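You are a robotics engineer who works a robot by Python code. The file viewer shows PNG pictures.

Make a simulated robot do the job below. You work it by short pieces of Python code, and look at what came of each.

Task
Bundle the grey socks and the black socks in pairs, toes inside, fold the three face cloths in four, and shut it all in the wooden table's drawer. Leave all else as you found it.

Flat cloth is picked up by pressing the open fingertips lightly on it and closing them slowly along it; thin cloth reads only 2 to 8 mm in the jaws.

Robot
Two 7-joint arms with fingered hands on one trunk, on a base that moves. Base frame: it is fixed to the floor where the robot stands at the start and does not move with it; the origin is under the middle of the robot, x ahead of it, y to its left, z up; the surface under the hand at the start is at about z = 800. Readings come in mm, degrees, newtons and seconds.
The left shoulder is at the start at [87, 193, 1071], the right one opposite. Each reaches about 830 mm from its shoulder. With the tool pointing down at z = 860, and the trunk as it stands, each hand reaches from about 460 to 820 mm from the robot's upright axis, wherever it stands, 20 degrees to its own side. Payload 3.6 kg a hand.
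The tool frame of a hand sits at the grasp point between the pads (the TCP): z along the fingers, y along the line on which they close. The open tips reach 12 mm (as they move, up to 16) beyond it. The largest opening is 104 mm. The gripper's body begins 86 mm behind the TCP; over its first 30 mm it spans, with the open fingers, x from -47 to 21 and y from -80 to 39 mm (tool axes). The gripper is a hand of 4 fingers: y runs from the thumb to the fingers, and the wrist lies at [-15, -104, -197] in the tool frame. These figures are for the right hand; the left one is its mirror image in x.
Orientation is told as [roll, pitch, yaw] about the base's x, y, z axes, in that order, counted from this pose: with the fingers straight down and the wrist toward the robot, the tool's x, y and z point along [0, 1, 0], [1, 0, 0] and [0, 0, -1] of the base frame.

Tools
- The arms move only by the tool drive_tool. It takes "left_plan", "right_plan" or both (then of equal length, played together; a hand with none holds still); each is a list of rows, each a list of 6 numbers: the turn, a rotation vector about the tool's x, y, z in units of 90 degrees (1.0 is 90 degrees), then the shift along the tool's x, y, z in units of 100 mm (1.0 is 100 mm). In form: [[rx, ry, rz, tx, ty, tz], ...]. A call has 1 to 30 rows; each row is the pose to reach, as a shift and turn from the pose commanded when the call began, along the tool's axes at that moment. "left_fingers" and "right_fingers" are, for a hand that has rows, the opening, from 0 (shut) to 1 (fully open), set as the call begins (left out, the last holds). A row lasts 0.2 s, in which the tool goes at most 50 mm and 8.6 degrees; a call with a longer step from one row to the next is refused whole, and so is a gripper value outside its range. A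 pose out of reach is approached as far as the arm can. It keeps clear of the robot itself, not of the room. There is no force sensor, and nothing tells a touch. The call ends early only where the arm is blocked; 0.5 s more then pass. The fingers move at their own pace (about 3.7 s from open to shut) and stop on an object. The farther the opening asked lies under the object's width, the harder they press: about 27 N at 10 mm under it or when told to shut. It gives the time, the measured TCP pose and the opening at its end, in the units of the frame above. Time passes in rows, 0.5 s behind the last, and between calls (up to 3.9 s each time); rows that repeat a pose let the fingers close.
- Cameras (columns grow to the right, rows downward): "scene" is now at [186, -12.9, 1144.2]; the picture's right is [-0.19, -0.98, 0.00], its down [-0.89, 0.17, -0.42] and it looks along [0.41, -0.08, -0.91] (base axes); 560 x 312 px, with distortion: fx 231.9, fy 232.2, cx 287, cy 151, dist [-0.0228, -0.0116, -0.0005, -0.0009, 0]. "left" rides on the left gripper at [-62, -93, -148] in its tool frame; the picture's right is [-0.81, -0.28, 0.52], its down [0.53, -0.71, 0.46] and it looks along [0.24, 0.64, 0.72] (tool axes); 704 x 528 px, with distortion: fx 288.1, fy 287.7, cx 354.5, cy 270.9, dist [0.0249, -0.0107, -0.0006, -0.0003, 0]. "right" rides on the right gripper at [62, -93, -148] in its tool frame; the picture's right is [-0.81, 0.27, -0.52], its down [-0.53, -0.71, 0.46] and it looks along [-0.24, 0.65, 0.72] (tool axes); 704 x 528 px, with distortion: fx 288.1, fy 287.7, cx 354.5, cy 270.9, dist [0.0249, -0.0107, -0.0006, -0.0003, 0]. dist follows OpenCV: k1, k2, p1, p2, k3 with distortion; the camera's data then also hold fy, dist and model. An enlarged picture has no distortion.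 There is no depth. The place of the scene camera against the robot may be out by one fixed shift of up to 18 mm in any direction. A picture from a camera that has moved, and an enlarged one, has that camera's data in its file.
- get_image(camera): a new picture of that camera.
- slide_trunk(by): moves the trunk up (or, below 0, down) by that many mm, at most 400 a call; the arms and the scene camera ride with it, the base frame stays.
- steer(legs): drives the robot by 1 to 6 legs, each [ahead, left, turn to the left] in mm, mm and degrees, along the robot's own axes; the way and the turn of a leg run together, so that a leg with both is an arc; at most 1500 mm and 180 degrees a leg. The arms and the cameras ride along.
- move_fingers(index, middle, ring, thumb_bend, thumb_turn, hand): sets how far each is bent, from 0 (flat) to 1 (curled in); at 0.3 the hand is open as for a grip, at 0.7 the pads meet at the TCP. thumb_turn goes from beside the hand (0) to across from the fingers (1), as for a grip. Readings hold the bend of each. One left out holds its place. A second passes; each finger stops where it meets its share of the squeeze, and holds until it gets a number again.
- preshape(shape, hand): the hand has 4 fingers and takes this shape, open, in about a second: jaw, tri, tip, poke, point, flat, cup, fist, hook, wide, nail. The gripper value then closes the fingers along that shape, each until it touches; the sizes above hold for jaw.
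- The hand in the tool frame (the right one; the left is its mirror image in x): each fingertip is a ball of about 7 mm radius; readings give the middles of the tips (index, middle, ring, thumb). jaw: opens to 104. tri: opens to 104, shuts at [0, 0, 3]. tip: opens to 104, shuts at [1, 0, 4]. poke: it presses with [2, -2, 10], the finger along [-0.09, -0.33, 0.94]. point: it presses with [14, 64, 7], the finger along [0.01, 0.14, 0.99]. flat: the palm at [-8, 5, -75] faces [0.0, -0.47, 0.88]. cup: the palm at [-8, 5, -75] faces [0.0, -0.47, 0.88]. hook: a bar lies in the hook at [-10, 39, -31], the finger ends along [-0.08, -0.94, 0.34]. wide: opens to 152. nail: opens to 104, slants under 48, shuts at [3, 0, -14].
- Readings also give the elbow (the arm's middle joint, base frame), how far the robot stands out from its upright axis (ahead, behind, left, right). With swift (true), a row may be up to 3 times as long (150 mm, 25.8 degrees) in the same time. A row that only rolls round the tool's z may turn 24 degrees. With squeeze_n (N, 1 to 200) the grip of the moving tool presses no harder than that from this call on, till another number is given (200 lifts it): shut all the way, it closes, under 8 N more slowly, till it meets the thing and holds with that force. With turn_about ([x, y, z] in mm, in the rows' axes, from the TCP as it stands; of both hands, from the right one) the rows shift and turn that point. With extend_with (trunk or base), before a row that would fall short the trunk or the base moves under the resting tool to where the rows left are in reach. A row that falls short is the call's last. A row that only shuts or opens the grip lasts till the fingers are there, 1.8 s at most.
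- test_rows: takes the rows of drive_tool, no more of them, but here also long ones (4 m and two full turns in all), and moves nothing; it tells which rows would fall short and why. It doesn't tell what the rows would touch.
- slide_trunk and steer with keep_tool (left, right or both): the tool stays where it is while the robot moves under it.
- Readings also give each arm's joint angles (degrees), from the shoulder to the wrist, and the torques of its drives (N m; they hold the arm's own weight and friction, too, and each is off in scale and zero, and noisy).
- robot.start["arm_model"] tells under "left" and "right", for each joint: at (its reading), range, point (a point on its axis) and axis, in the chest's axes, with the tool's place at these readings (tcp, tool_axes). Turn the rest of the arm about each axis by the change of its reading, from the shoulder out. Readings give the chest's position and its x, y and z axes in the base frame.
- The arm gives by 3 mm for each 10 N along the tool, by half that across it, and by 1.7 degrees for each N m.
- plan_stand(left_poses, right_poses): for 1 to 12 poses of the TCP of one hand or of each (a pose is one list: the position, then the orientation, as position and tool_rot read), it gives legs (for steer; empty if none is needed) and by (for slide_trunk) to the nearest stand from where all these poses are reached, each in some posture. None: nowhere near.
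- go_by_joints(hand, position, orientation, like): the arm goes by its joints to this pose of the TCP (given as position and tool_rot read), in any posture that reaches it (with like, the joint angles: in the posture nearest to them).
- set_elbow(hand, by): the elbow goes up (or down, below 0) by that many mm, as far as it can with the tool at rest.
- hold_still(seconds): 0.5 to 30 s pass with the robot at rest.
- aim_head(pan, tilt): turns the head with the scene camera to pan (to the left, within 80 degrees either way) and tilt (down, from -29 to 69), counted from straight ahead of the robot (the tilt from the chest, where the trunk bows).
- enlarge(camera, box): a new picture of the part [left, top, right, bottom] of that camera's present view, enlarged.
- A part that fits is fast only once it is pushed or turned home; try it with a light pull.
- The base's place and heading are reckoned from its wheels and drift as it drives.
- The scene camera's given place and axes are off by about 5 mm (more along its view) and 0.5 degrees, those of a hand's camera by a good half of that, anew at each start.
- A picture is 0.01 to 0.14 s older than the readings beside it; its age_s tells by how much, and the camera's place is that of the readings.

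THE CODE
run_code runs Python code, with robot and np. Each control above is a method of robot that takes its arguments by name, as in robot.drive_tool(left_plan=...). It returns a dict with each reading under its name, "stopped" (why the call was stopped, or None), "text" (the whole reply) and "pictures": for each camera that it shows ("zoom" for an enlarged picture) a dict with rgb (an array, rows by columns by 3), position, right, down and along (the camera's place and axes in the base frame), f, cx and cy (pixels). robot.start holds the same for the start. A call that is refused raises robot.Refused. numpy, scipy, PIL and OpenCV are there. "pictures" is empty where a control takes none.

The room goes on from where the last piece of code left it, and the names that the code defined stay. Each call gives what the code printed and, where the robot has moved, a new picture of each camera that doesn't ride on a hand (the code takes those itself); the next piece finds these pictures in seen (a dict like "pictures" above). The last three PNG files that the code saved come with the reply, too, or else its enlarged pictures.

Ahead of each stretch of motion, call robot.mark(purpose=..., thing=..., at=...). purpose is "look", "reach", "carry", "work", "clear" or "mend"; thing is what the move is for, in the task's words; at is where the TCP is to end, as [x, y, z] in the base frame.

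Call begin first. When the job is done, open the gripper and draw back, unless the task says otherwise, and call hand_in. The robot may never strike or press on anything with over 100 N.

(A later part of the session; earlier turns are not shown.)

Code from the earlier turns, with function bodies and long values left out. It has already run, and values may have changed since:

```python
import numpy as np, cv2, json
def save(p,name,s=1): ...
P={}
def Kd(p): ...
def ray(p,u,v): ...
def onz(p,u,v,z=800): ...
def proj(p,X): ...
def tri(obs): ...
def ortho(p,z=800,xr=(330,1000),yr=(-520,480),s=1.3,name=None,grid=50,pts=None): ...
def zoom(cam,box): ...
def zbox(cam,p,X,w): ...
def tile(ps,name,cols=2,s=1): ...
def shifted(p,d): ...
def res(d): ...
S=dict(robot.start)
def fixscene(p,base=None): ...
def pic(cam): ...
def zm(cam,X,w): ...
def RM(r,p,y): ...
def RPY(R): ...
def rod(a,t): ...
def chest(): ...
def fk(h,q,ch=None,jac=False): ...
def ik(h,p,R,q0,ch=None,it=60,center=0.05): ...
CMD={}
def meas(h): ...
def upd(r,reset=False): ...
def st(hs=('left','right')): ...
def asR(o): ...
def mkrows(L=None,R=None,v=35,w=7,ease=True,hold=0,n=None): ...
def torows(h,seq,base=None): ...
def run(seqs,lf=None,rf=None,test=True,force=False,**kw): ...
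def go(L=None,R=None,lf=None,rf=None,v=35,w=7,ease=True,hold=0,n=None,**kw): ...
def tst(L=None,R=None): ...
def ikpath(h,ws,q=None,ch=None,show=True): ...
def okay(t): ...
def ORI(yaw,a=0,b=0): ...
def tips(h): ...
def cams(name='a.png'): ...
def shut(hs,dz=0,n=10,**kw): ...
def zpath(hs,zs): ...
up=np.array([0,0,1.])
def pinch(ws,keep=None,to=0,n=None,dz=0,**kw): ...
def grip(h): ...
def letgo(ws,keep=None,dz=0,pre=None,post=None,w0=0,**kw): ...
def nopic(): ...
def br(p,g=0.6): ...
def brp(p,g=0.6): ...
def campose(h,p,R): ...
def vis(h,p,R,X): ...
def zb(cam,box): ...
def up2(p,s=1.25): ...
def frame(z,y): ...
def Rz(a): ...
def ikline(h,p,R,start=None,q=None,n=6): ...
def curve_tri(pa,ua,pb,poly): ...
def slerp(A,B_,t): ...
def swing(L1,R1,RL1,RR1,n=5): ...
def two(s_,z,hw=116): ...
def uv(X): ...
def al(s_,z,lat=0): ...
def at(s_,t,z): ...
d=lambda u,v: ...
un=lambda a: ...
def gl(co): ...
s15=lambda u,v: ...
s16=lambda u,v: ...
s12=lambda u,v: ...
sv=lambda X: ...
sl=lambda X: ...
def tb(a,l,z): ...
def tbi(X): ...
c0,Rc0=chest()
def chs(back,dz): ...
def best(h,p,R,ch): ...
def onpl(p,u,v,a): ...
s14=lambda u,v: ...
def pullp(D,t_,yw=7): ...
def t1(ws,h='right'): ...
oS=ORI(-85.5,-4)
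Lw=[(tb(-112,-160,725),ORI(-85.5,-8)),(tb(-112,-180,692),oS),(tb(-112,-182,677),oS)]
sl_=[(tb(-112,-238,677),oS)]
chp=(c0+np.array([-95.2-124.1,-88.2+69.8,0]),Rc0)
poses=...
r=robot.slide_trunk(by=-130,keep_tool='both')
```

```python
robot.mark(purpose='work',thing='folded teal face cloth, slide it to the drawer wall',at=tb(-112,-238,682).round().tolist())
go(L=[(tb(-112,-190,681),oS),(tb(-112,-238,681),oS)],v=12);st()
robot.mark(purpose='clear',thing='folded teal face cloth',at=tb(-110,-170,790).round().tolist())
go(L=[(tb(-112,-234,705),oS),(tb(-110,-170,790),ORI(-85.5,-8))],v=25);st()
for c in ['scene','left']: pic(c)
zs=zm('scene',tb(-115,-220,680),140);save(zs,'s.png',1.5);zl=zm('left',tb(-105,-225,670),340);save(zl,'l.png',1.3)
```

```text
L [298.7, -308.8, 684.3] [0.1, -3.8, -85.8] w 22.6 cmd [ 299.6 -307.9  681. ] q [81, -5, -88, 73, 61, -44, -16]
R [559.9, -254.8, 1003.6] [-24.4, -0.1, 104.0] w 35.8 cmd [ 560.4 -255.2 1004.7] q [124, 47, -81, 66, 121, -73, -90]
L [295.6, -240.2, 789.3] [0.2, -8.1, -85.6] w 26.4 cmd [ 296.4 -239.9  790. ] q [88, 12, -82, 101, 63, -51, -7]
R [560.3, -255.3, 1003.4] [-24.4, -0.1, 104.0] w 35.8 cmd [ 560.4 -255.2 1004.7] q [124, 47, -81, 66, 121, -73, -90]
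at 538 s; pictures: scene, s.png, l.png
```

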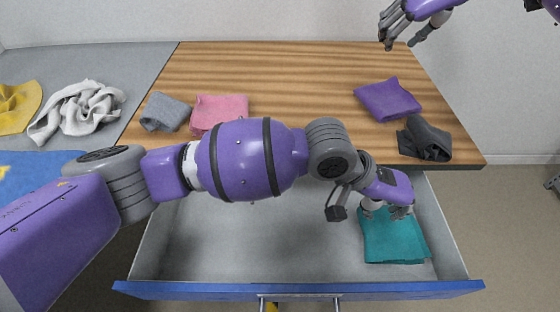

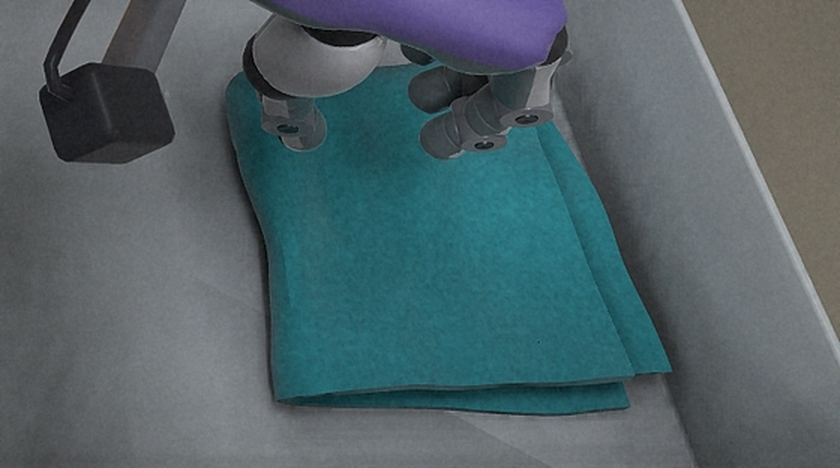

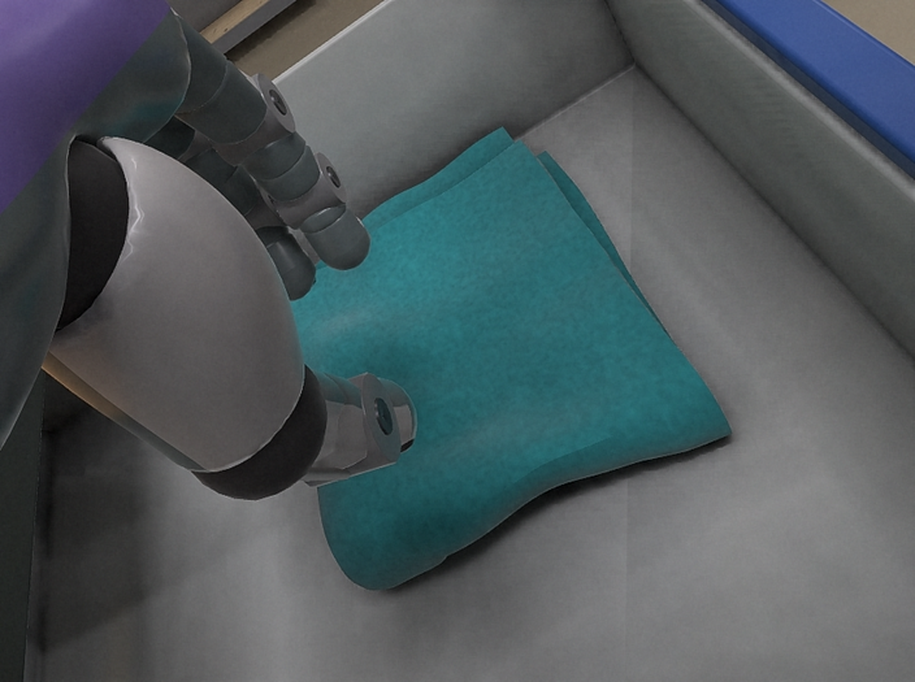

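```python
pic('right');pic('scene')
zr=zm('right',np.array([620,-300,815.]),330);save(zr,'r.png',1.3)
zs=zm('scene',np.array([620,-300,815.]),110);save(zs,'s.png',1.5)
zp=zm('scene',np.array([525,200,815.]),140);save(zp,'p.png',1.5)
for yw in (111,95,85):
  for ln in (-12,-20):
    o=ORI(yw,10,ln);print(yw,ln,t1([((590,-255,860),o),((597,-252,816),o),(np.array([597,-252,816])-o[:,1]*[1,1,0]*18,o)]))
```

```text
111 -12 right hand would fall short: row 2, 3 (row 2: the arm is stretched; short by 20.0 mm and 0.0 degrees; the last pose is in reach with the trunk moved by -50.0 mm; with ext
111 -20 every row is in reach
95 -12 every row is in reach
95 -20 every row is in reach
85 -12 every row is in reach
85 -20 every row is in reach
at 538 s; pictures: scene, r.png, s.png, p.png
```

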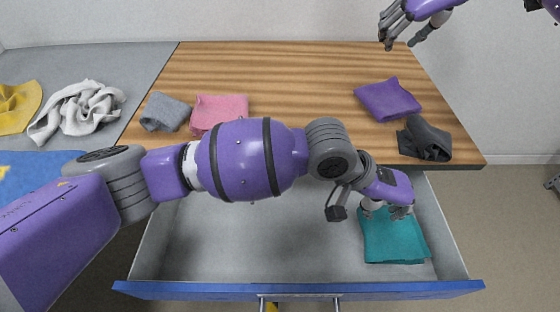

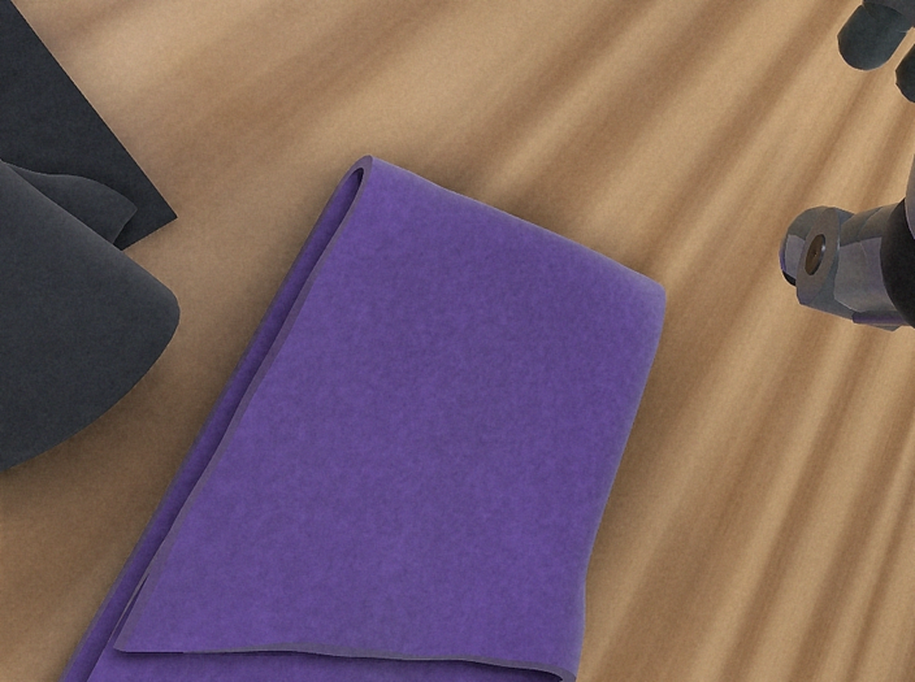

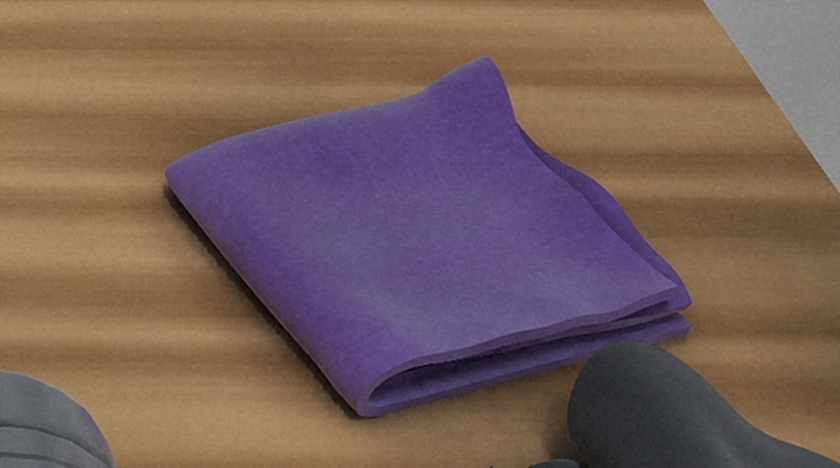

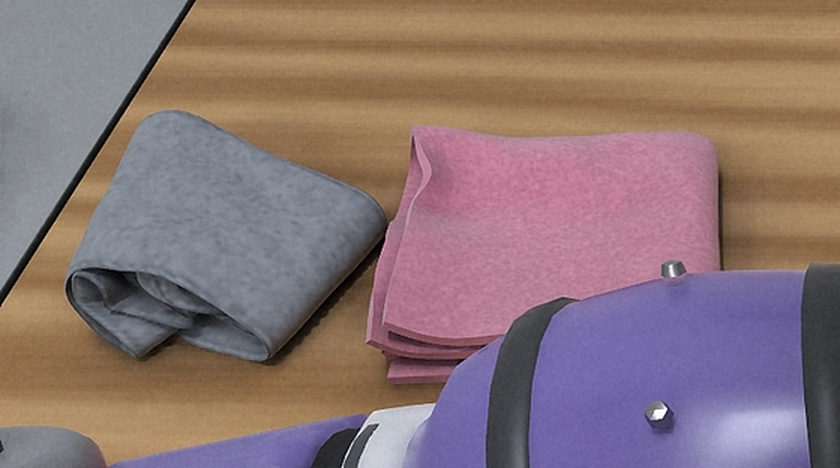

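```python
n_,e=tri([(zr,*d(366,160)),(zs,*s15(364,400))]);print(n_,e)
f_,e=tri([(zr,*d(665,290)),(zs,*s15(166,175))]);print(f_,e)
print(onz(zr,*d(372,155),816),onz(zr,*d(520,222),816),onz(zr,*d(660,283),816))
print('pink',[np.round(onz(P['scene'],u/2,v/2,814)) for u,v in [(496,193),(496,262),(381,268),(397,190)]],onz(zp,*s15(717,160),814),onz(zp,*s15(720,260),814))
```

```text
[ 539.97126186 -270.49499949  806.14598541] [1.2, 1.2]
[ 672.02484888 -214.91481799  802.3207032 ] [0.4, 0.4]
[ 536.82303396 -272.41439799  816.        ] [ 591.91828354 -249.90681149  816.        ] [ 659.16834108 -221.48504032  816.        ]
pink [array([603.,  87., 814.]), array([469.,  61., 814.]), array([447., 198., 814.]), array([598., 229., 814.])] [591.79742476  84.53643347 814.        ] [522.87795292  69.7820799  814.        ]
at 538 s; pictures: none, as the robot has not moved
```

```python
oU=ORI(100,10,-14)
Tu=np.array([601,-253,0.]);Tu[2]=807.8-(oU@[6,24.5,4])[2];print(Tu,np.round(Tu+np.array([[6,24.5,4],[-11,24.5,4],[-27,24.5,0],[0,-24.5,3]])@oU.T))
oK=ORI(-80,10,6)
Rw=[((580,-255,930),ORI(102,5,-19)),(Tu+[-4,0,45],oU),(Tu+[0,0,15],oU),(Tu,oU)]
Lw=[(tb(-90,-60,865),ORI(-85,-4,2)),(tb(20,80,885),ORI(-82,4,5)),((505,110,872),oK),((515,105,868),oK)]
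ikpath('right',Rw);ikpath('left',Lw)
robot.mark(purpose='reach',thing='folded purple face cloth',at=Tu.round().tolist())
go(L=Lw,R=Rw,lf=35,v=32);st();print(tips('right'))
robot.mark(purpose='work',thing='folded purple face cloth, pinch its folded edge',at=(Tu+[3,-17,0]).round().tolist())
pinch({'right':35},keep={'right':-1},dz=0,squeeze_n=20);grip('right')
for c in ['scene','left','right']: pic(c)
save(zm('scene',np.array([620,-300,815.]),110),'s.png',1.4);save(zm('right',CMD['right'][0],260),'r.png',1.1);zl=zm('left',np.array([525,100,815.]),420);save(zl,'l.png',1.3)
```

```text
[ 601.         -253.          817.30607872] [[ 592. -231.  808.]
 [ 608. -227.  812.]
 [ 622. -224.  819.]
 [ 606. -277.  819.]]
r [580, -255, 930] [-19.0, 5.0, 102.0] err 0 margin 35 [110, 37, -63, 56, 101, -80, -89] elbow [272.0, -419.0, 1083.0]
r [597.0, -253.0, 862.0] [-14.0, 10.0, 100.0] err 0 margin 34 [107, 27, -60, 40, 91, -81, -93] elbow [290.0, -369.0, 1063.0]
r [601.0, -253.0, 832.0] [-14.0, 10.0, 100.0] err 0 margin 32 [104, 24, -56, 34, 87, -80, -98] elbow [292.0, -353.0, 1051.0]
r [601.0, -253.0, 817.0] [-14.0, 10.0, 100.0] err 0 margin 30 [103, 22, -54, 32, 85, -79, -100] elbow [292.0, -347.0, 1044.0]
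l [308.0, -129.0, 865.0] [2.0, -4.0, -85.0] err 0 margin 28 [94, 29, -73, 116, 74, -62, -9] elbow [215.0, 259.0, 1000.0]
l [407.0, 19.0, 885.0] [5.0, 4.0, -82.0] err 0 margin 43 [100, 40, -67, 101, 89, -71, -34] elbow [192.0, 312.0, 1040.0]
l [505, 110, 872] [6.0, 10.0, -80.0] err 0 margin 37 [104, 33, -66, 70, 90, -78, -56] elbow [220.0, 282.0, 1053.0]
l [515, 105, 868] [6.0, 10.0, -80.0] err 0 margin 37 [104, 31, -65, 66, 89, -78, -58] elbow [227.0, 270.0, 1050.0]
L [513.8, 104.2, 867.2] [5.7, 10.2, -80.4] w 32.8 cmd [515. 105. 868.] q [106, 31, -70, 65, 92, -76, -58]
R [600.5, -253.5, 817.2] [-13.8, 10.2, 99.9] w 36.1 cmd [ 601.  -253.   817.3] q [111, 25, -85, 32, 113, -71, -101]
[[ 592.  -231.9  807.6]
 [ 607.5 -227.7  811.7]
 [ 622.2 -224.3  819.6]
 [ 605.6 -279.5  819.8]]
right w 3.9 gap i/m [10.5 10.2] [[6.5, 5.1, 4.0], [-11.4, 4.1, 4.1], [-28.3, 1.3, -0.2], [-1.5, -18.0, 3.1]] z 817.8 cmd z 817.3
at 544 s; pictures: scene, s.png, r.png, l.png
```

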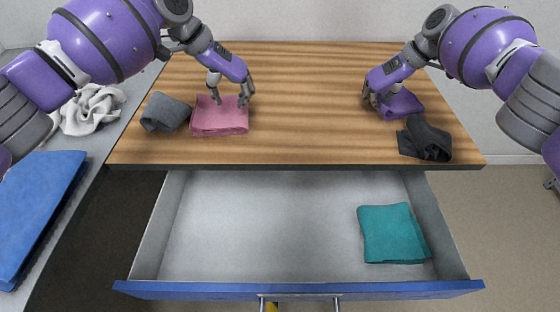

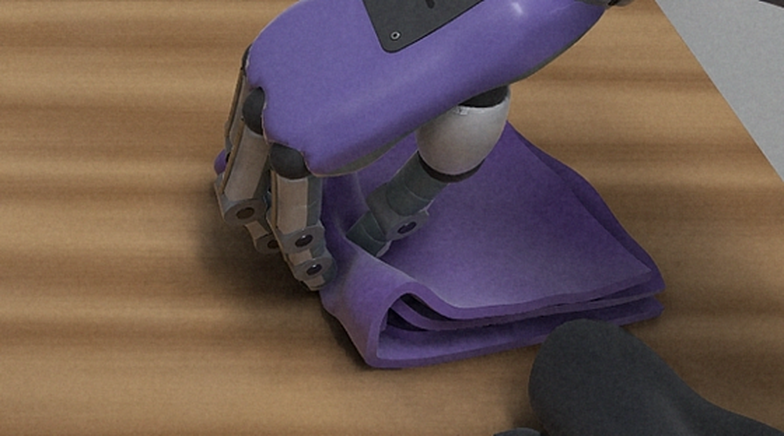

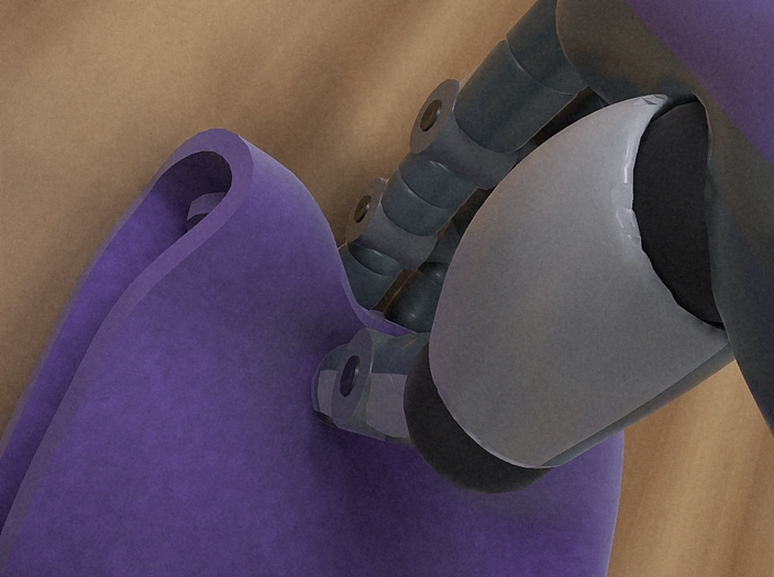

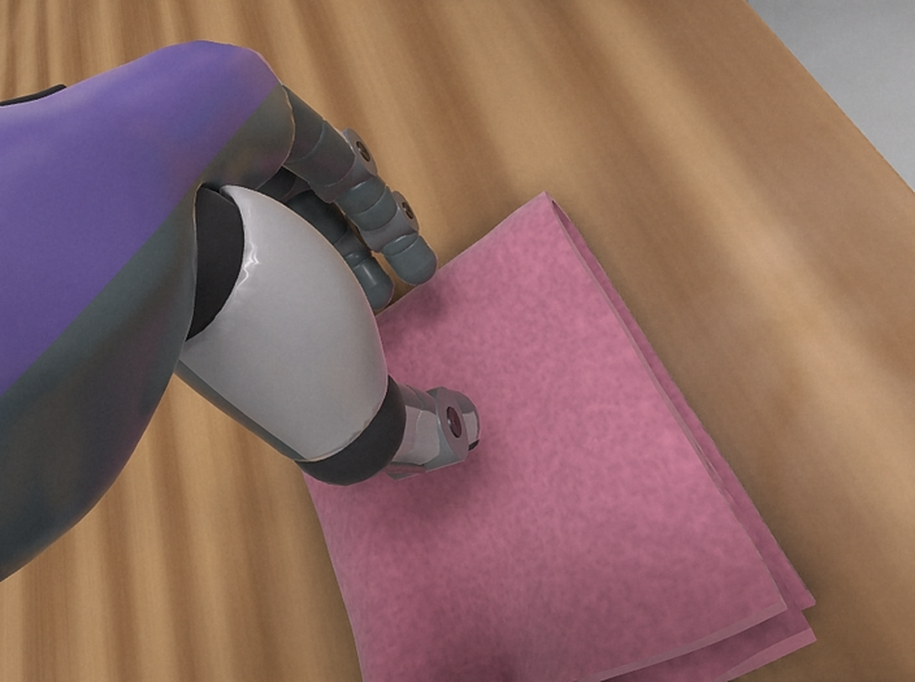

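```python
zp=zm('scene',np.array([525,130,815.]),100);save(zp,'p.png',1.4)
print([np.round(onz(zl,*d(*q),816),1) for q in[(546,192),(460,255),(378,317),(815,645),(786,608)]])
print([np.round(onz(P['scene'],u,v,814),1) for u,v in[(248,131),(248,97)]])
zt=zm('scene',tb(-105,-230,675),120);save(zt,'t.png',1.4)
print([tbi(onz(P['scene'],u,v,668)) for u,v in[(357,209),(365,262),(432,257),(408,203)]])
```

```text
[array([474.2,  61.3, 816. ]), array([513.7,  68.8, 816. ]), array([555.9,  77.4, 816. ]), array([454.9, 204. , 816. ]), array([457.5, 195.6, 816. ])]
[array([469.1,  61.1, 814. ]), array([600.9,  86.8, 814. ])]
[array([ -47.7, -159.6,  668. ]), array([-175.5, -154.9,  668. ]), array([-165.9, -311. ,  668. ]), array([ -30.5, -297.7,  668. ])]
at 544 s; pictures: p.png, t.png
```

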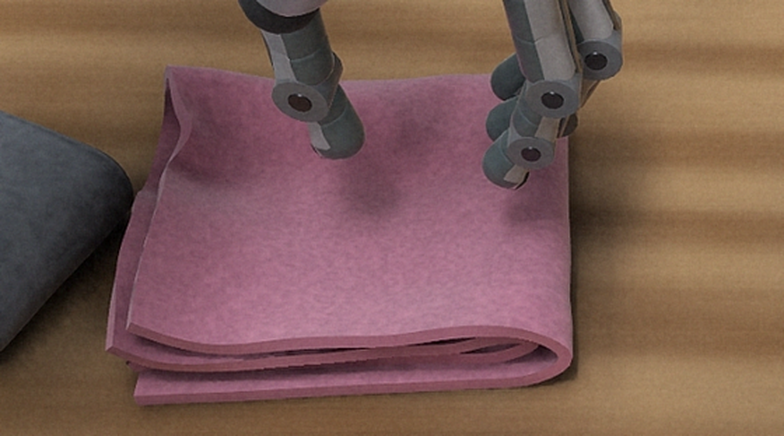

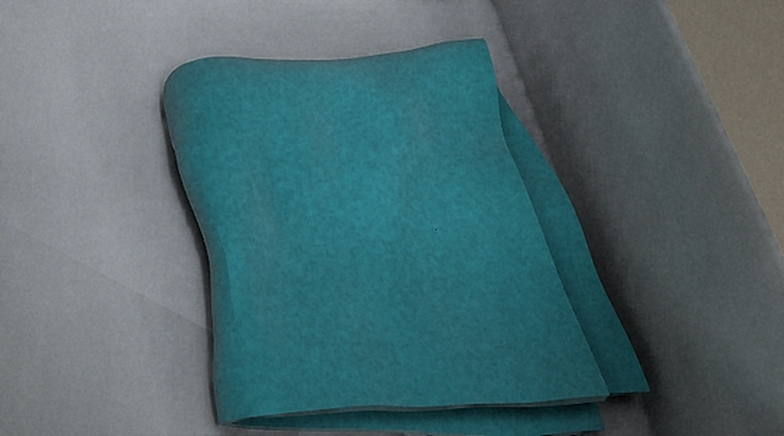

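```python
oK=ORI(-79,10,6)
Tk=np.array([530.6,83.5,0.]);Tk[2]=807.6-(oK@[-6,24,4])[2];print(Tk)
pr=CMD['right'][0]
Rw=[(pr+[-1,5,22],oU),(pr+[-8,24,80],ORI(99,10,-14)),((570,-205,965),ORI(97,10,-14)),((530,-180,985),ORI(95,10,-14))]
Lw=[(Tk+[-6,8,34],oK),(Tk+[0,0,16],oK),(Tk,oK),(Tk,oK)]
ikpath('right',Rw);ikpath('left',Lw)
robot.mark(purpose='carry',thing='folded purple face cloth; left hand reaches for the pink one',at=[530,-180,985])
go(L=Lw,R=Rw,v=24);st();print(tips('left'));grip('right')
robot.mark(purpose='work',thing='folded pink face cloth, pinch its folded edge',at=(Tk+[-3,17,0]).round().tolist())
pinch({'left':34},keep={'left':-1},dz=0,squeeze_n=20);grip('left')
for c in ['scene','left','right']: pic(c)
save(P['scene'],'s.png',2);save(P['right'],'r.png',1.2);save(P['left'],'l.png',1.2)
```

```text
[530.6        83.5       816.3028504]
r [603.0, -265.0, 839.0] [-14.0, 10.0, 100.0] err 0 margin 30 [107, 25, -64, 32, 94, -79, -100] elbow [294.0, -356.0, 1064.0]
r [596.0, -246.0, 897.0] [-14.0, 10.0, 99.0] err 0 margin 32 [109, 28, -60, 44, 91, -83, -89] elbow [291.0, -372.0, 1077.0]
r [570, -205, 965] [-14.0, 10.0, 97.0] err 0 margin 30 [114, 31, -62, 59, 92, -85, -72] elbow [288.0, -387.0, 1100.0]
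r [530, -180, 985] [-14.0, 10.0, 95.0] err 0 margin 31 [115, 35, -64, 75, 93, -84, -58] elbow [278.0, -410.0, 1104.0]
l [525.0, 92.0, 850.0] [6.0, 10.0, -79.0] err 0 margin 39 [103, 28, -66, 62, 88, -76, -58] elbow [234.0, 255.0, 1045.0]
l [531.0, 84.0, 832.0] [6.0, 10.0, -79.0] err 0 margin 40 [101, 25, -64, 58, 85, -75, -60] elbow [238.0, 241.0, 1034.0]
l [531.0, 84.0, 816.0] [6.0, 10.0, -79.0] err 0 margin 41 [99, 24, -63, 57, 84, -74, -61] elbow [236.0, 237.0, 1025.0]
l [531.0, 84.0, 816.0] [6.0, 10.0, -79.0] err 0 margin 40 [99, 24, -62, 57, 83, -75, -61] elbow [236.0, 237.0, 1024.0]
L [530.9, 81.8, 817.7] [6.1, 10.1, -79.1] w 34.7 cmd [530.6  83.5 816.3] q [103, 25, -70, 57, 90, -71, -60]
R [529.4, -179.9, 983.2] [-13.7, 10.1, 95.0] w 0.0 cmd [ 530. -180.  985.] q [129, 38, -90, 75, 110, -71, -60]
[[529.8  57.6 809. ]
 [547.   60.2 810.4]
 [562.4  62.  815.9]
 [526.4 107.4 819.9]]
right w 0.0 gap i/m [5.5 6.8] [[7.0, 1.7, 4.9], [-8.4, 3.5, 5.4], [-27.1, -0.2, 0.2], [-1.2, -15.9, 3.6]] z 983.2 cmd z 985.0
left w 1.3 gap i/m [9.9 9.7] [[-10.9, 3.1, 2.9], [11.7, 3.8, 3.2], [28.0, 1.0, 1.8], [1.3, -17.5, 3.5]] z 819.0 cmd z 816.3
at 549 s; pictures: scene, s.png, r.png, l.png
```

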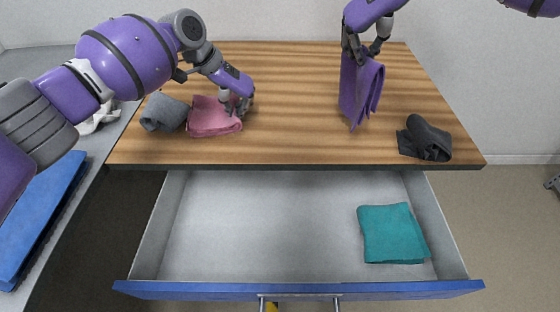

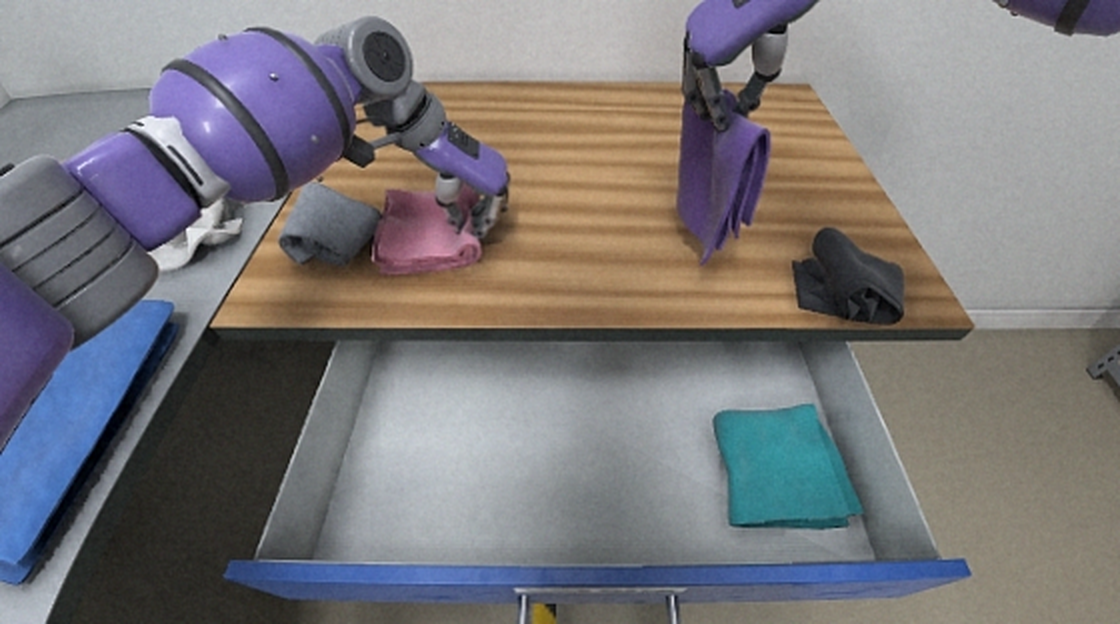

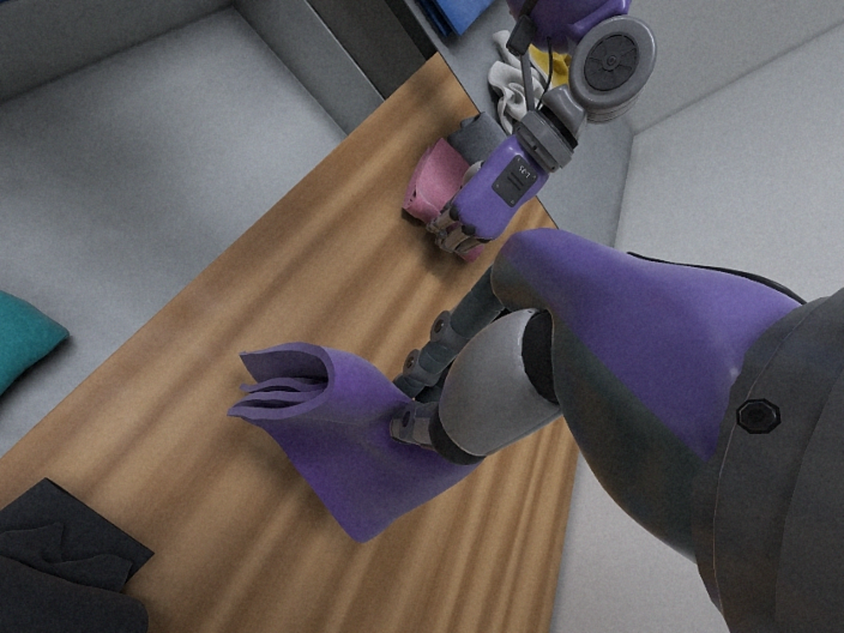

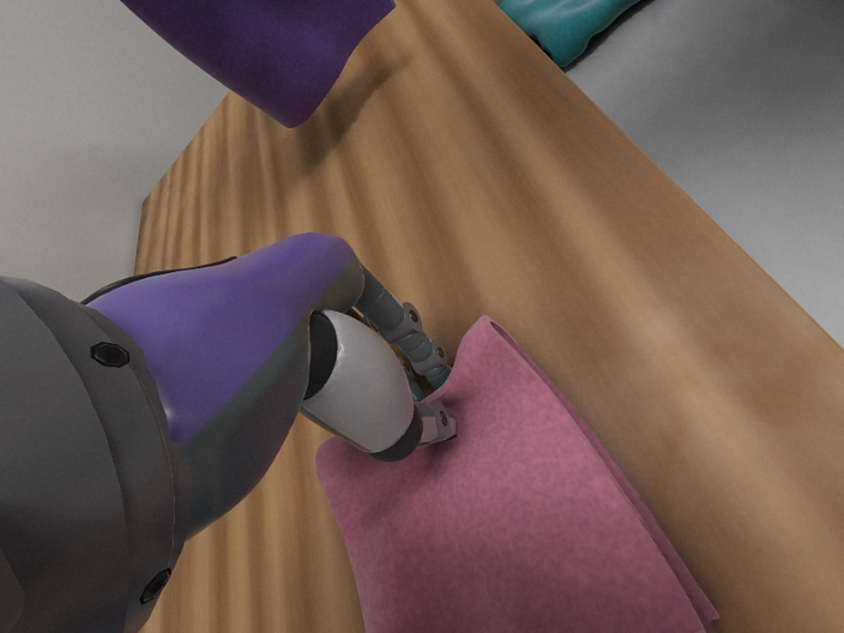

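```python
zt=zb('left',[400,0,560,90]);save(brp(zt),'t.png',1.3);print(tbi(zt['position']))
Tc=tbi(CMD['right'][0])
zs=zm('scene',CMD['right'][0]-up*70,130);save(zs,'s.png',1.5)
for nm,a,b in [('bottom near corner',(241,353),(703,264))]:
    X,e=tri([(P['right'],*s12(*a)),(P['scene'],b[0]/2,b[1]/2)]);print(nm,np.round(tbi(X)-Tc),e)
X,e=tri([(P['right'],*s12(241,353)),(P['left'],*s12(395,5))]);print(np.round(tbi(X)-Tc),e)
X,e=tri([(P['right'],*s12(228,413)),(P['scene'],752/2,224/2)]);print('top near',np.round(tbi(X)-Tc),e)
X,e=tri([(P['left'],*s12(290,127)),(P['scene'],679/2,210/2)]);print('bottom far',np.round(tbi(X)-Tc),e)
print('top far',np.round(tbi(onz(P['right'],*s12(362,540),870))-Tc))
```

```text
[ 61.9 206.5 974.4]
bottom near corner [ -66.   -1. -149.] [2.4, 2.4]
[ -67.   -4. -147.] [1.0, 1.0]
top near [-55. -46. -98.] [2.2, 2.2]
bottom far [  53.   10. -153.] [10.2, 10.2]
top far [  82.  -73. -115.]
at 549 s; pictures: t.png, s.png
```

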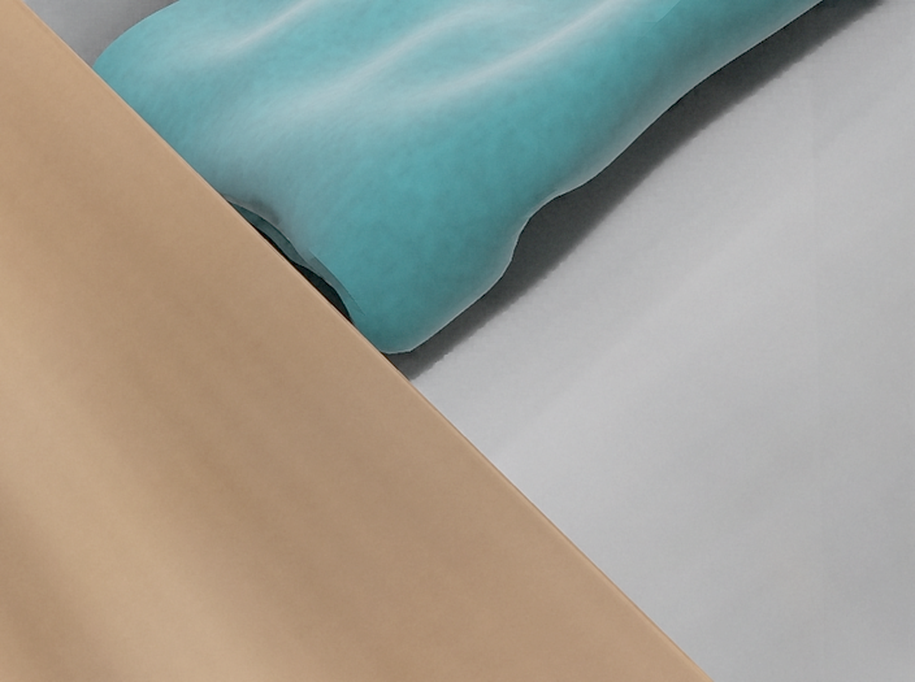

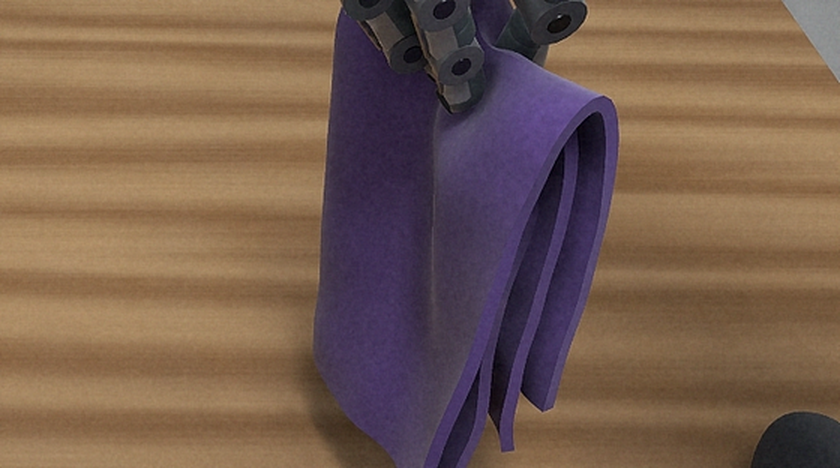

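```python
pl=CMD['left'][0]
oU2=ORI(96,10,-10);oK2=ORI(-85,10,6)
Lw=[(pl+[1,-5,22],oK),(pl+[0,-22,85],oK),((505,70,975),ORI(-82,10,6)),(tb(-40,190,985),oK2),(tb(-102,215,955),oK2),(tb(-112,228,865),oK2)]
Rw=[(tb(115,-128,987),ORI(95,10,-14)),(tb(60,-130,988),ORI(95,10,-13)),(tb(-30,-135,985),oU2),(tb(-100,-138,962),oU2),(tb(-112,-145,900),oU2),(tb(-115,-150,850),oU2)]
ikpath('right',Rw);ikpath('left',Lw)
robot.mark(purpose='carry',thing='folded purple and pink face cloths, into the drawer',at=tb(-115,-22,682).round().tolist())
go(L=Lw,R=Rw,v=28);st();grip('left');grip('right')
for c in ['scene','left','right']: pic(c)
save(P['scene'],'s.png',2);save(P['right'],'r.png',1.2);save(P['left'],'l.png',1.2)
```

```text
r [517.0, -181.0, 987.0] [-14.0, 10.0, 95.0] err 0 margin 35 [118, 39, -71, 79, 98, -80, -56] elbow [271.0, -424.0, 1119.0]
r [463.0, -187.0, 988.0] [-13.0, 10.0, 95.0] err 0 margin 34 [115, 46, -67, 95, 97, -81, -47] elbow [250.0, -457.0, 1108.0]
r [373.0, -199.0, 985.0] [-10.0, 10.0, 96.0] err 0 margin 29 [113, 56, -65, 115, 101, -81, -36] elbow [212.0, -500.0, 1105.0]
r [304.0, -207.0, 962.0] [-10.0, 10.0, 96.0] err 0 margin 12 [108, 65, -63, 132, 100, -76, -29] elbow [173.0, -531.0, 1099.0]
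r [292.0, -215.0, 900.0] [-10.0, 10.0, 96.0] err 0 margin 9 [98, 69, -66, 135, 91, -69, -32] elbow [151.0, -542.0, 1078.0]
r [290.0, -220.0, 850.0] [-10.0, 10.0, 96.0] err 0 margin 10 [89, 70, -67, 134, 83, -64, -34] elbow [139.0, -545.0, 1059.0]
l [528.0, 95.0, 838.0] [6.0, 10.0, -79.0] err 0 margin 40 [103, 27, -66, 59, 88, -75, -60] elbow [235.0, 251.0, 1041.0]
l [527.0, 78.0, 901.0] [6.0, 10.0, -79.0] err 0 margin 35 [108, 26, -65, 62, 89, -80, -54] elbow [242.0, 248.0, 1068.0]
l [505, 70, 975] [6.0, 10.0, -82.0] err 0 margin 29 [116, 29, -66, 69, 94, -86, -50] elbow [241.0, 260.0, 1106.0]
l [339.0, 124.0, 985.0] [6.0, 10.0, -85.0] err 0 margin 30 [111, 59, -63, 114, 104, -84, -37] elbow [127.0, 379.0, 1103.0]
l [275.0, 145.0, 955.0] [6.0, 10.0, -85.0] err 0 margin 16 [104, 72, -60, 128, 105, -78, -37] elbow [62.0, 409.0, 1099.0]
l [264.0, 157.0, 865.0] [6.0, 10.0, -85.0] err 0 margin 15 [89, 76, -64, 129, 95, -67, -44] elbow [34.0, 414.0, 1079.0]
L [264.0, 155.7, 864.2] [5.9, 9.9, -85.2] w 0.0 cmd [263.8 156.7 865. ] q [92, 76, -67, 129, 95, -66, -44]
R [289.6, -220.5, 849.0] [-9.7, 10.2, 96.0] w 0.0 cmd [ 289.8 -220.4  850. ] q [119, 70, -101, 134, 86, -54, -33]
left w 0.0 gap i/m [6.9 7. ] [[-5.9, 4.3, 4.7], [13.0, 1.8, 5.3], [27.7, -0.6, 0.1], [1.1, -15.4, 3.4]] z 864.2 cmd z 865.0
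right w 0.0 gap i/m [5.5 6.8] [[7.0, 1.7, 4.9], [-8.4, 3.5, 5.4], [-27.1, -0.2, 0.2], [-1.2, -15.9, 3.6]] z 849.0 cmd z 850.0
at 555 s; pictures: scene, s.png, r.png, l.png
```

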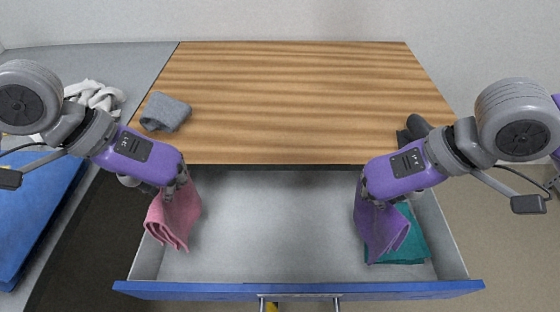

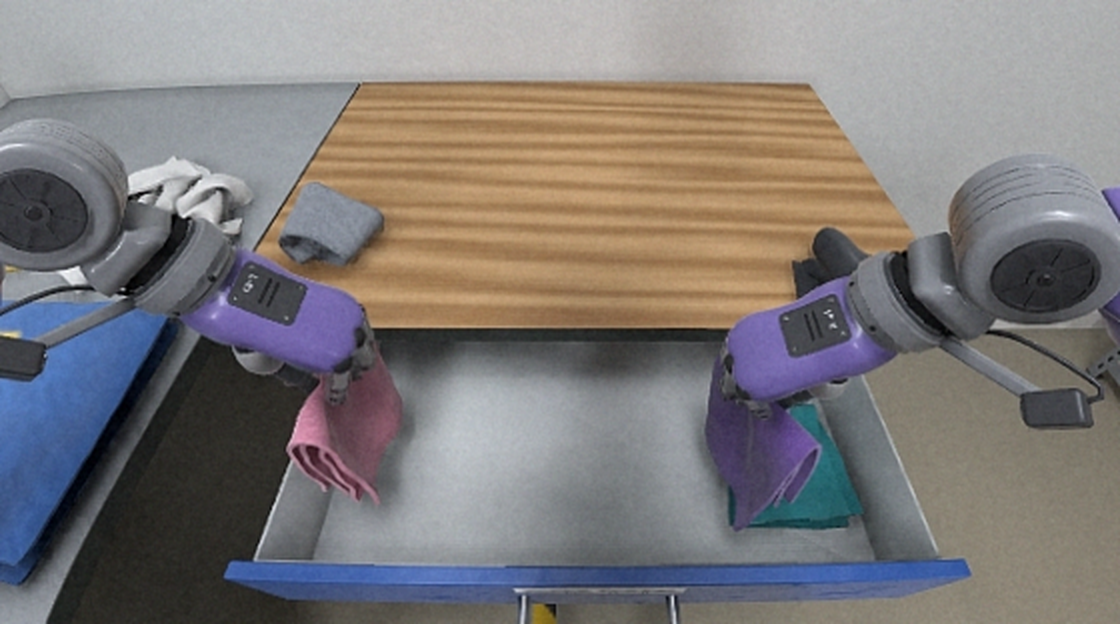

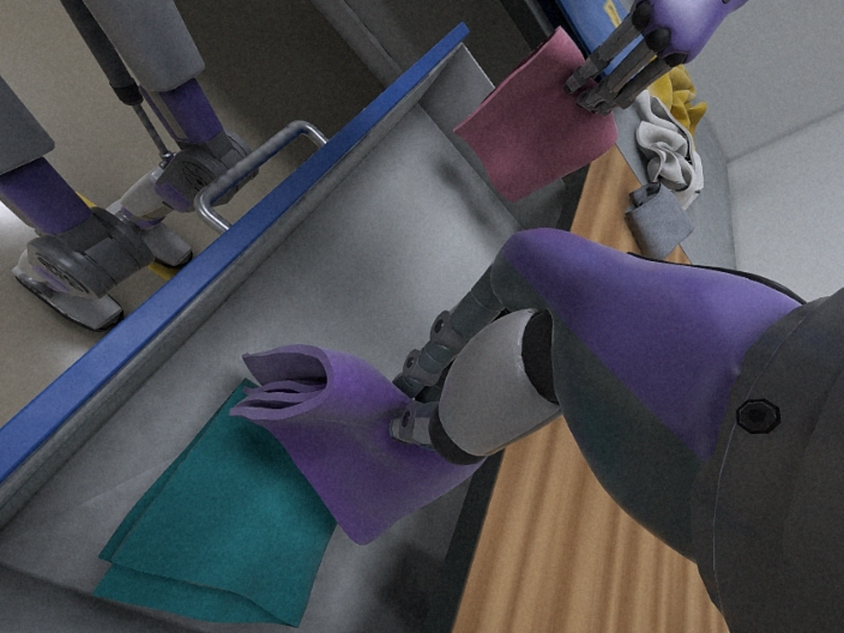

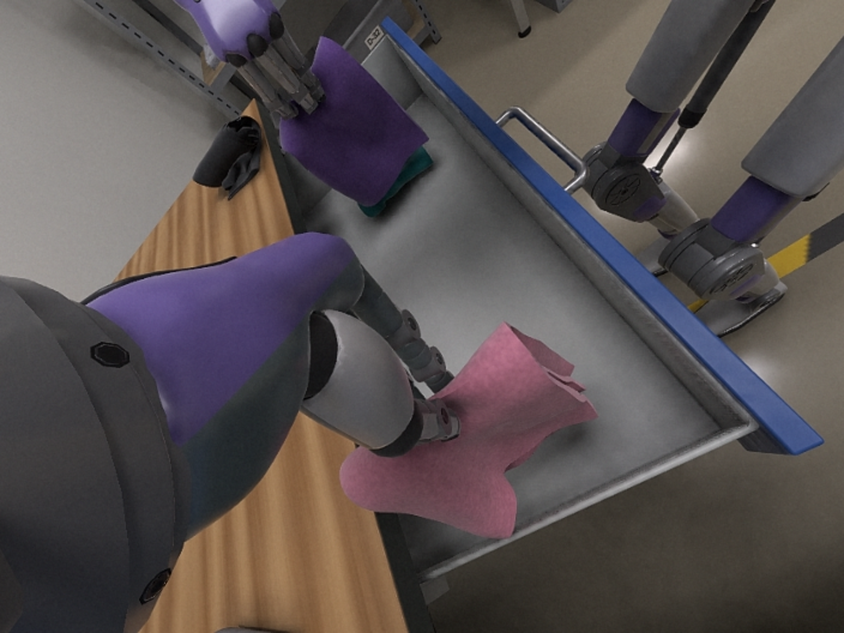

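```python
print([tbi(onz(P['left'],*s12(512,535),z)) for z in(770,750,730)])
X,e=tri([(P['left'],*s12(572,372)),(P['right'],*s12(454,131))]);print('pink bottom near',tbi(X),e)
X,e=tri([(P['scene'],400/2,422/2),(P['right'],*s12(508,203))]);print('pink bottom far',tbi(X),e)
Lw=[(tb(-112,234,835),oK2),(tb(-112,268,815),oK2),(tb(-112,250,793),oK2),(tb(-112,212,770),oK2),(tb(-112,178,737),oK2),(tb(-112,158,708),oK2)]
Rw=[(tb(-115,-152,832),oU2),(tb(-115,-150,814),oU2),(tb(-115,-128,795),oU2),(tb(-115,-90,770),oU2),(tb(-115,-56,737),oU2),(tb(-115,-36,708),oU2)]
print(t1(Lw,'left'),t1(Rw))
```

```text
[array([-80.1, 304. , 770. ]), array([-71.3, 304.9, 750. ]), array([-62.5, 305.7, 730. ])]
pink bottom near [-170.3  223.2  725.3] [3.1, 3.1]
pink bottom far [-63.5 225.2 713.4] [13.2, 13.2]
every row is in reach every row is in reach
at 555 s; pictures: scene
```

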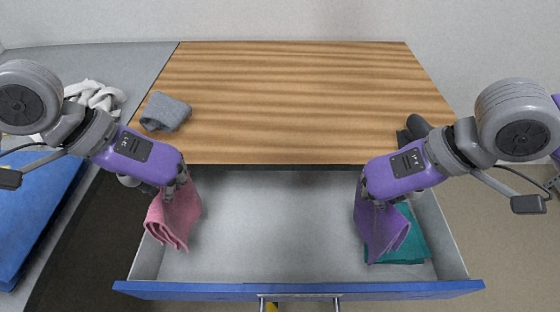

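```python
Lw=[(tb(-112,214,852),oK2),(tb(-112,222,828),oK2),(tb(-112,262,815),oK2),(tb(-112,246,793),oK2),(tb(-112,208,770),oK2),(tb(-112,174,737),oK2),(tb(-112,154,710),oK2)]
Rw=[(tb(-115,-151,842),oU2),(tb(-115,-152,828),oU2),(tb(-115,-150,814),oU2),(tb(-115,-128,795),oU2),(tb(-115,-90,770),oU2),(tb(-115,-56,737),oU2),(tb(-115,-36,710),oU2)]
go(L=Lw,R=Rw,v=19);st();grip('left');grip('right')
for c in ['scene','left','right']: pic(c)
save(zb('scene',[130,160,470,300]),'s.png',2);save(P['right'],'r.png',1.3);save(P['left'],'l.png',1.3)
```

```text
L [269.5, 82.1, 709.3] [6.0, 9.9, -85.1] w 0.0 cmd [269.5  83.  710. ] q [80, 58, -81, 119, 68, -51, -34]
R [279.8, -107.6, 709.1] [-9.6, 10.3, 96.0] w 0.0 cmd [ 281.1 -106.7  710. ] q [100, 43, -107, 120, 53, -44, -7]
left w 0.0 gap i/m [6.9 7. ] [[-5.9, 4.3, 4.7], [13.0, 1.8, 5.3], [27.7, -0.6, 0.1], [1.1, -15.4, 3.4]] z 709.3 cmd z 710.0
right w 0.0 gap i/m [5.5 6.8] [[7.0, 1.7, 4.9], [-8.4, 3.5, 5.4], [-27.1, -0.2, 0.2], [-1.2, -15.9, 3.6]] z 709.1 cmd z 710.0
at 558 s; pictures: scene, s.png, r.png, l.png
```

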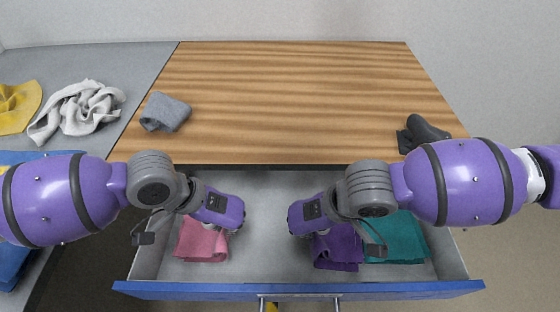

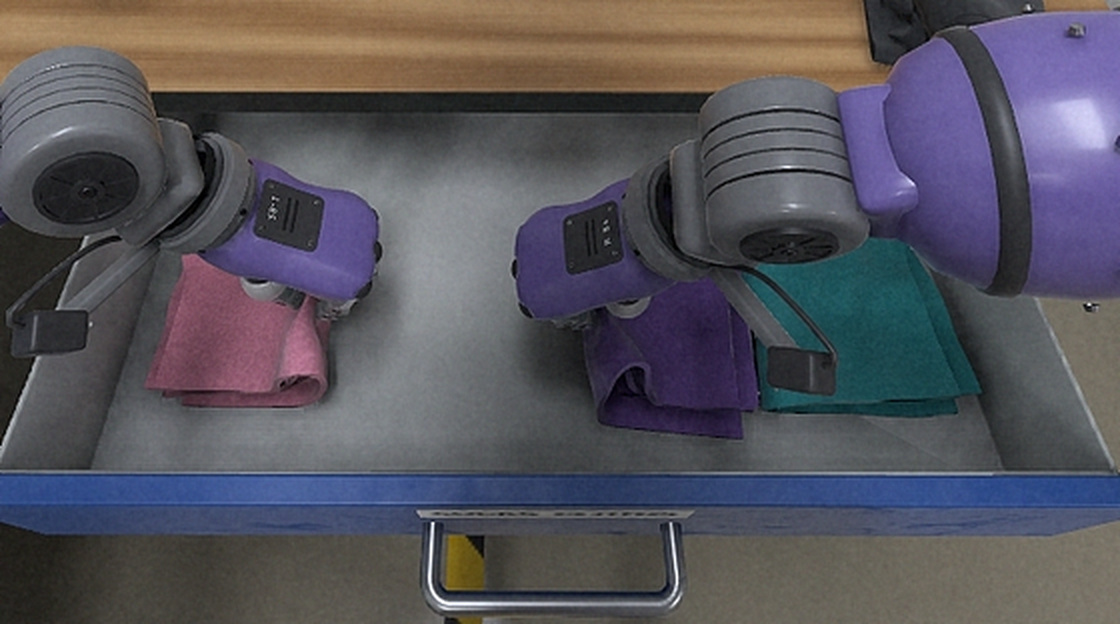

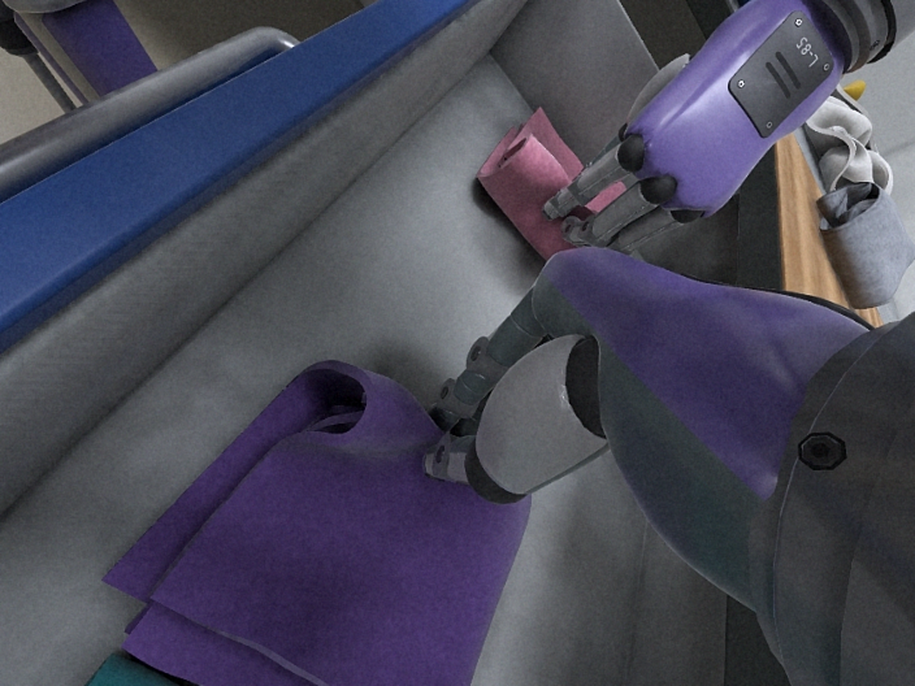

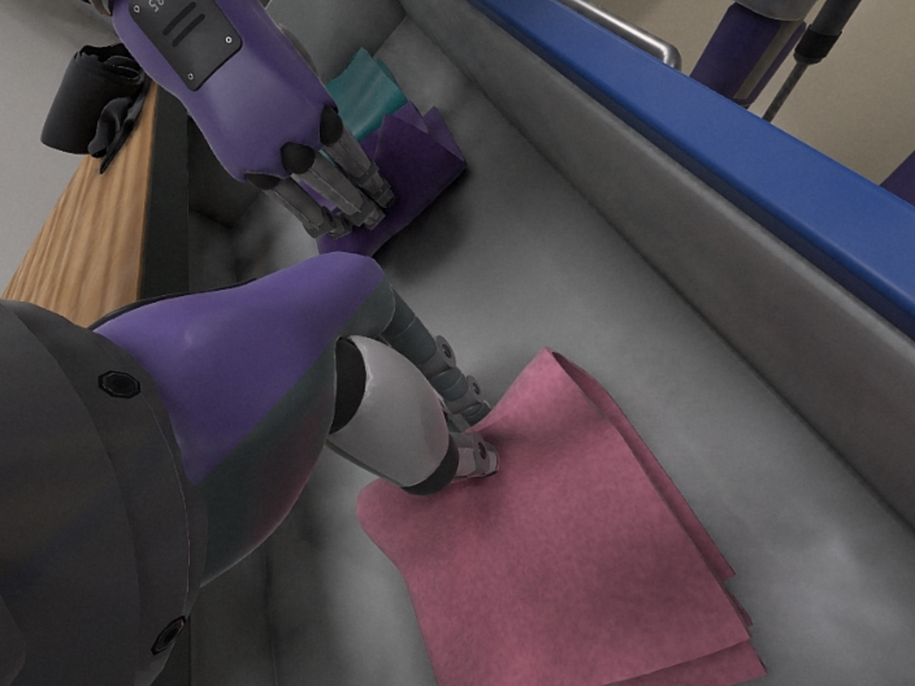

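```python
go(L=[(tb(-112,146,694),oK2),(tb(-112,143,680),oK2)],R=[(tb(-115,-24,694),oU2),(tb(-115,-20,680),oU2)],v=14);st()
robot.mark(purpose='clear',thing='folded purple and pink face cloths',at=tb(-100,-60,800).round().tolist())
pl=CMD['left'][0];pr=CMD['right'][0]
Lw=[(tb(-112,130,725),oK2),(tb(-105,165,810),ORI(-80,2,6))]
Rw=[(tb(-115,-8,725),oU2),(tb(-105,-50,810),ORI(90,2,-8))]
letgo({'left':30,'right':30},keep={'left':-0.9,'right':-0.9},dz=3,post=dict(L=Lw,R=Rw,v=25));st()
for c in ['scene','left','right']: pic(c)
save(zb('scene',[130,160,470,300]),'s.png',2);save(P['right'],'r.png',1.2);save(P['left'],'l.png',1.2)
```

```text
L [269.9, 70.5, 681.0] [6.0, 10.0, -85.2] w 0.0 cmd [270.4  72.  680. ] q [77, 55, -82, 115, 64, -49, -34]
R [279.3, -91.0, 680.7] [-9.8, 10.4, 96.0] w 0.0 cmd [279.9 -90.8 680. ] q [96, 39, -107, 115, 49, -43, -6]
L [275.8, 94.5, 809.3] [6.2, 2.1, -80.1] w 31.6 cmd [275.7  94.5 810. ] q [84, 69, -71, 128, 83, -52, -34]
R [291.2, -120.3, 808.7] [-7.8, 2.2, 89.9] w 29.4 cmd [ 292.1 -119.9  810. ] q [109, 54, -100, 130, 68, -44, -9]
at 563 s; pictures: scene, s.png, r.png, l.png
```

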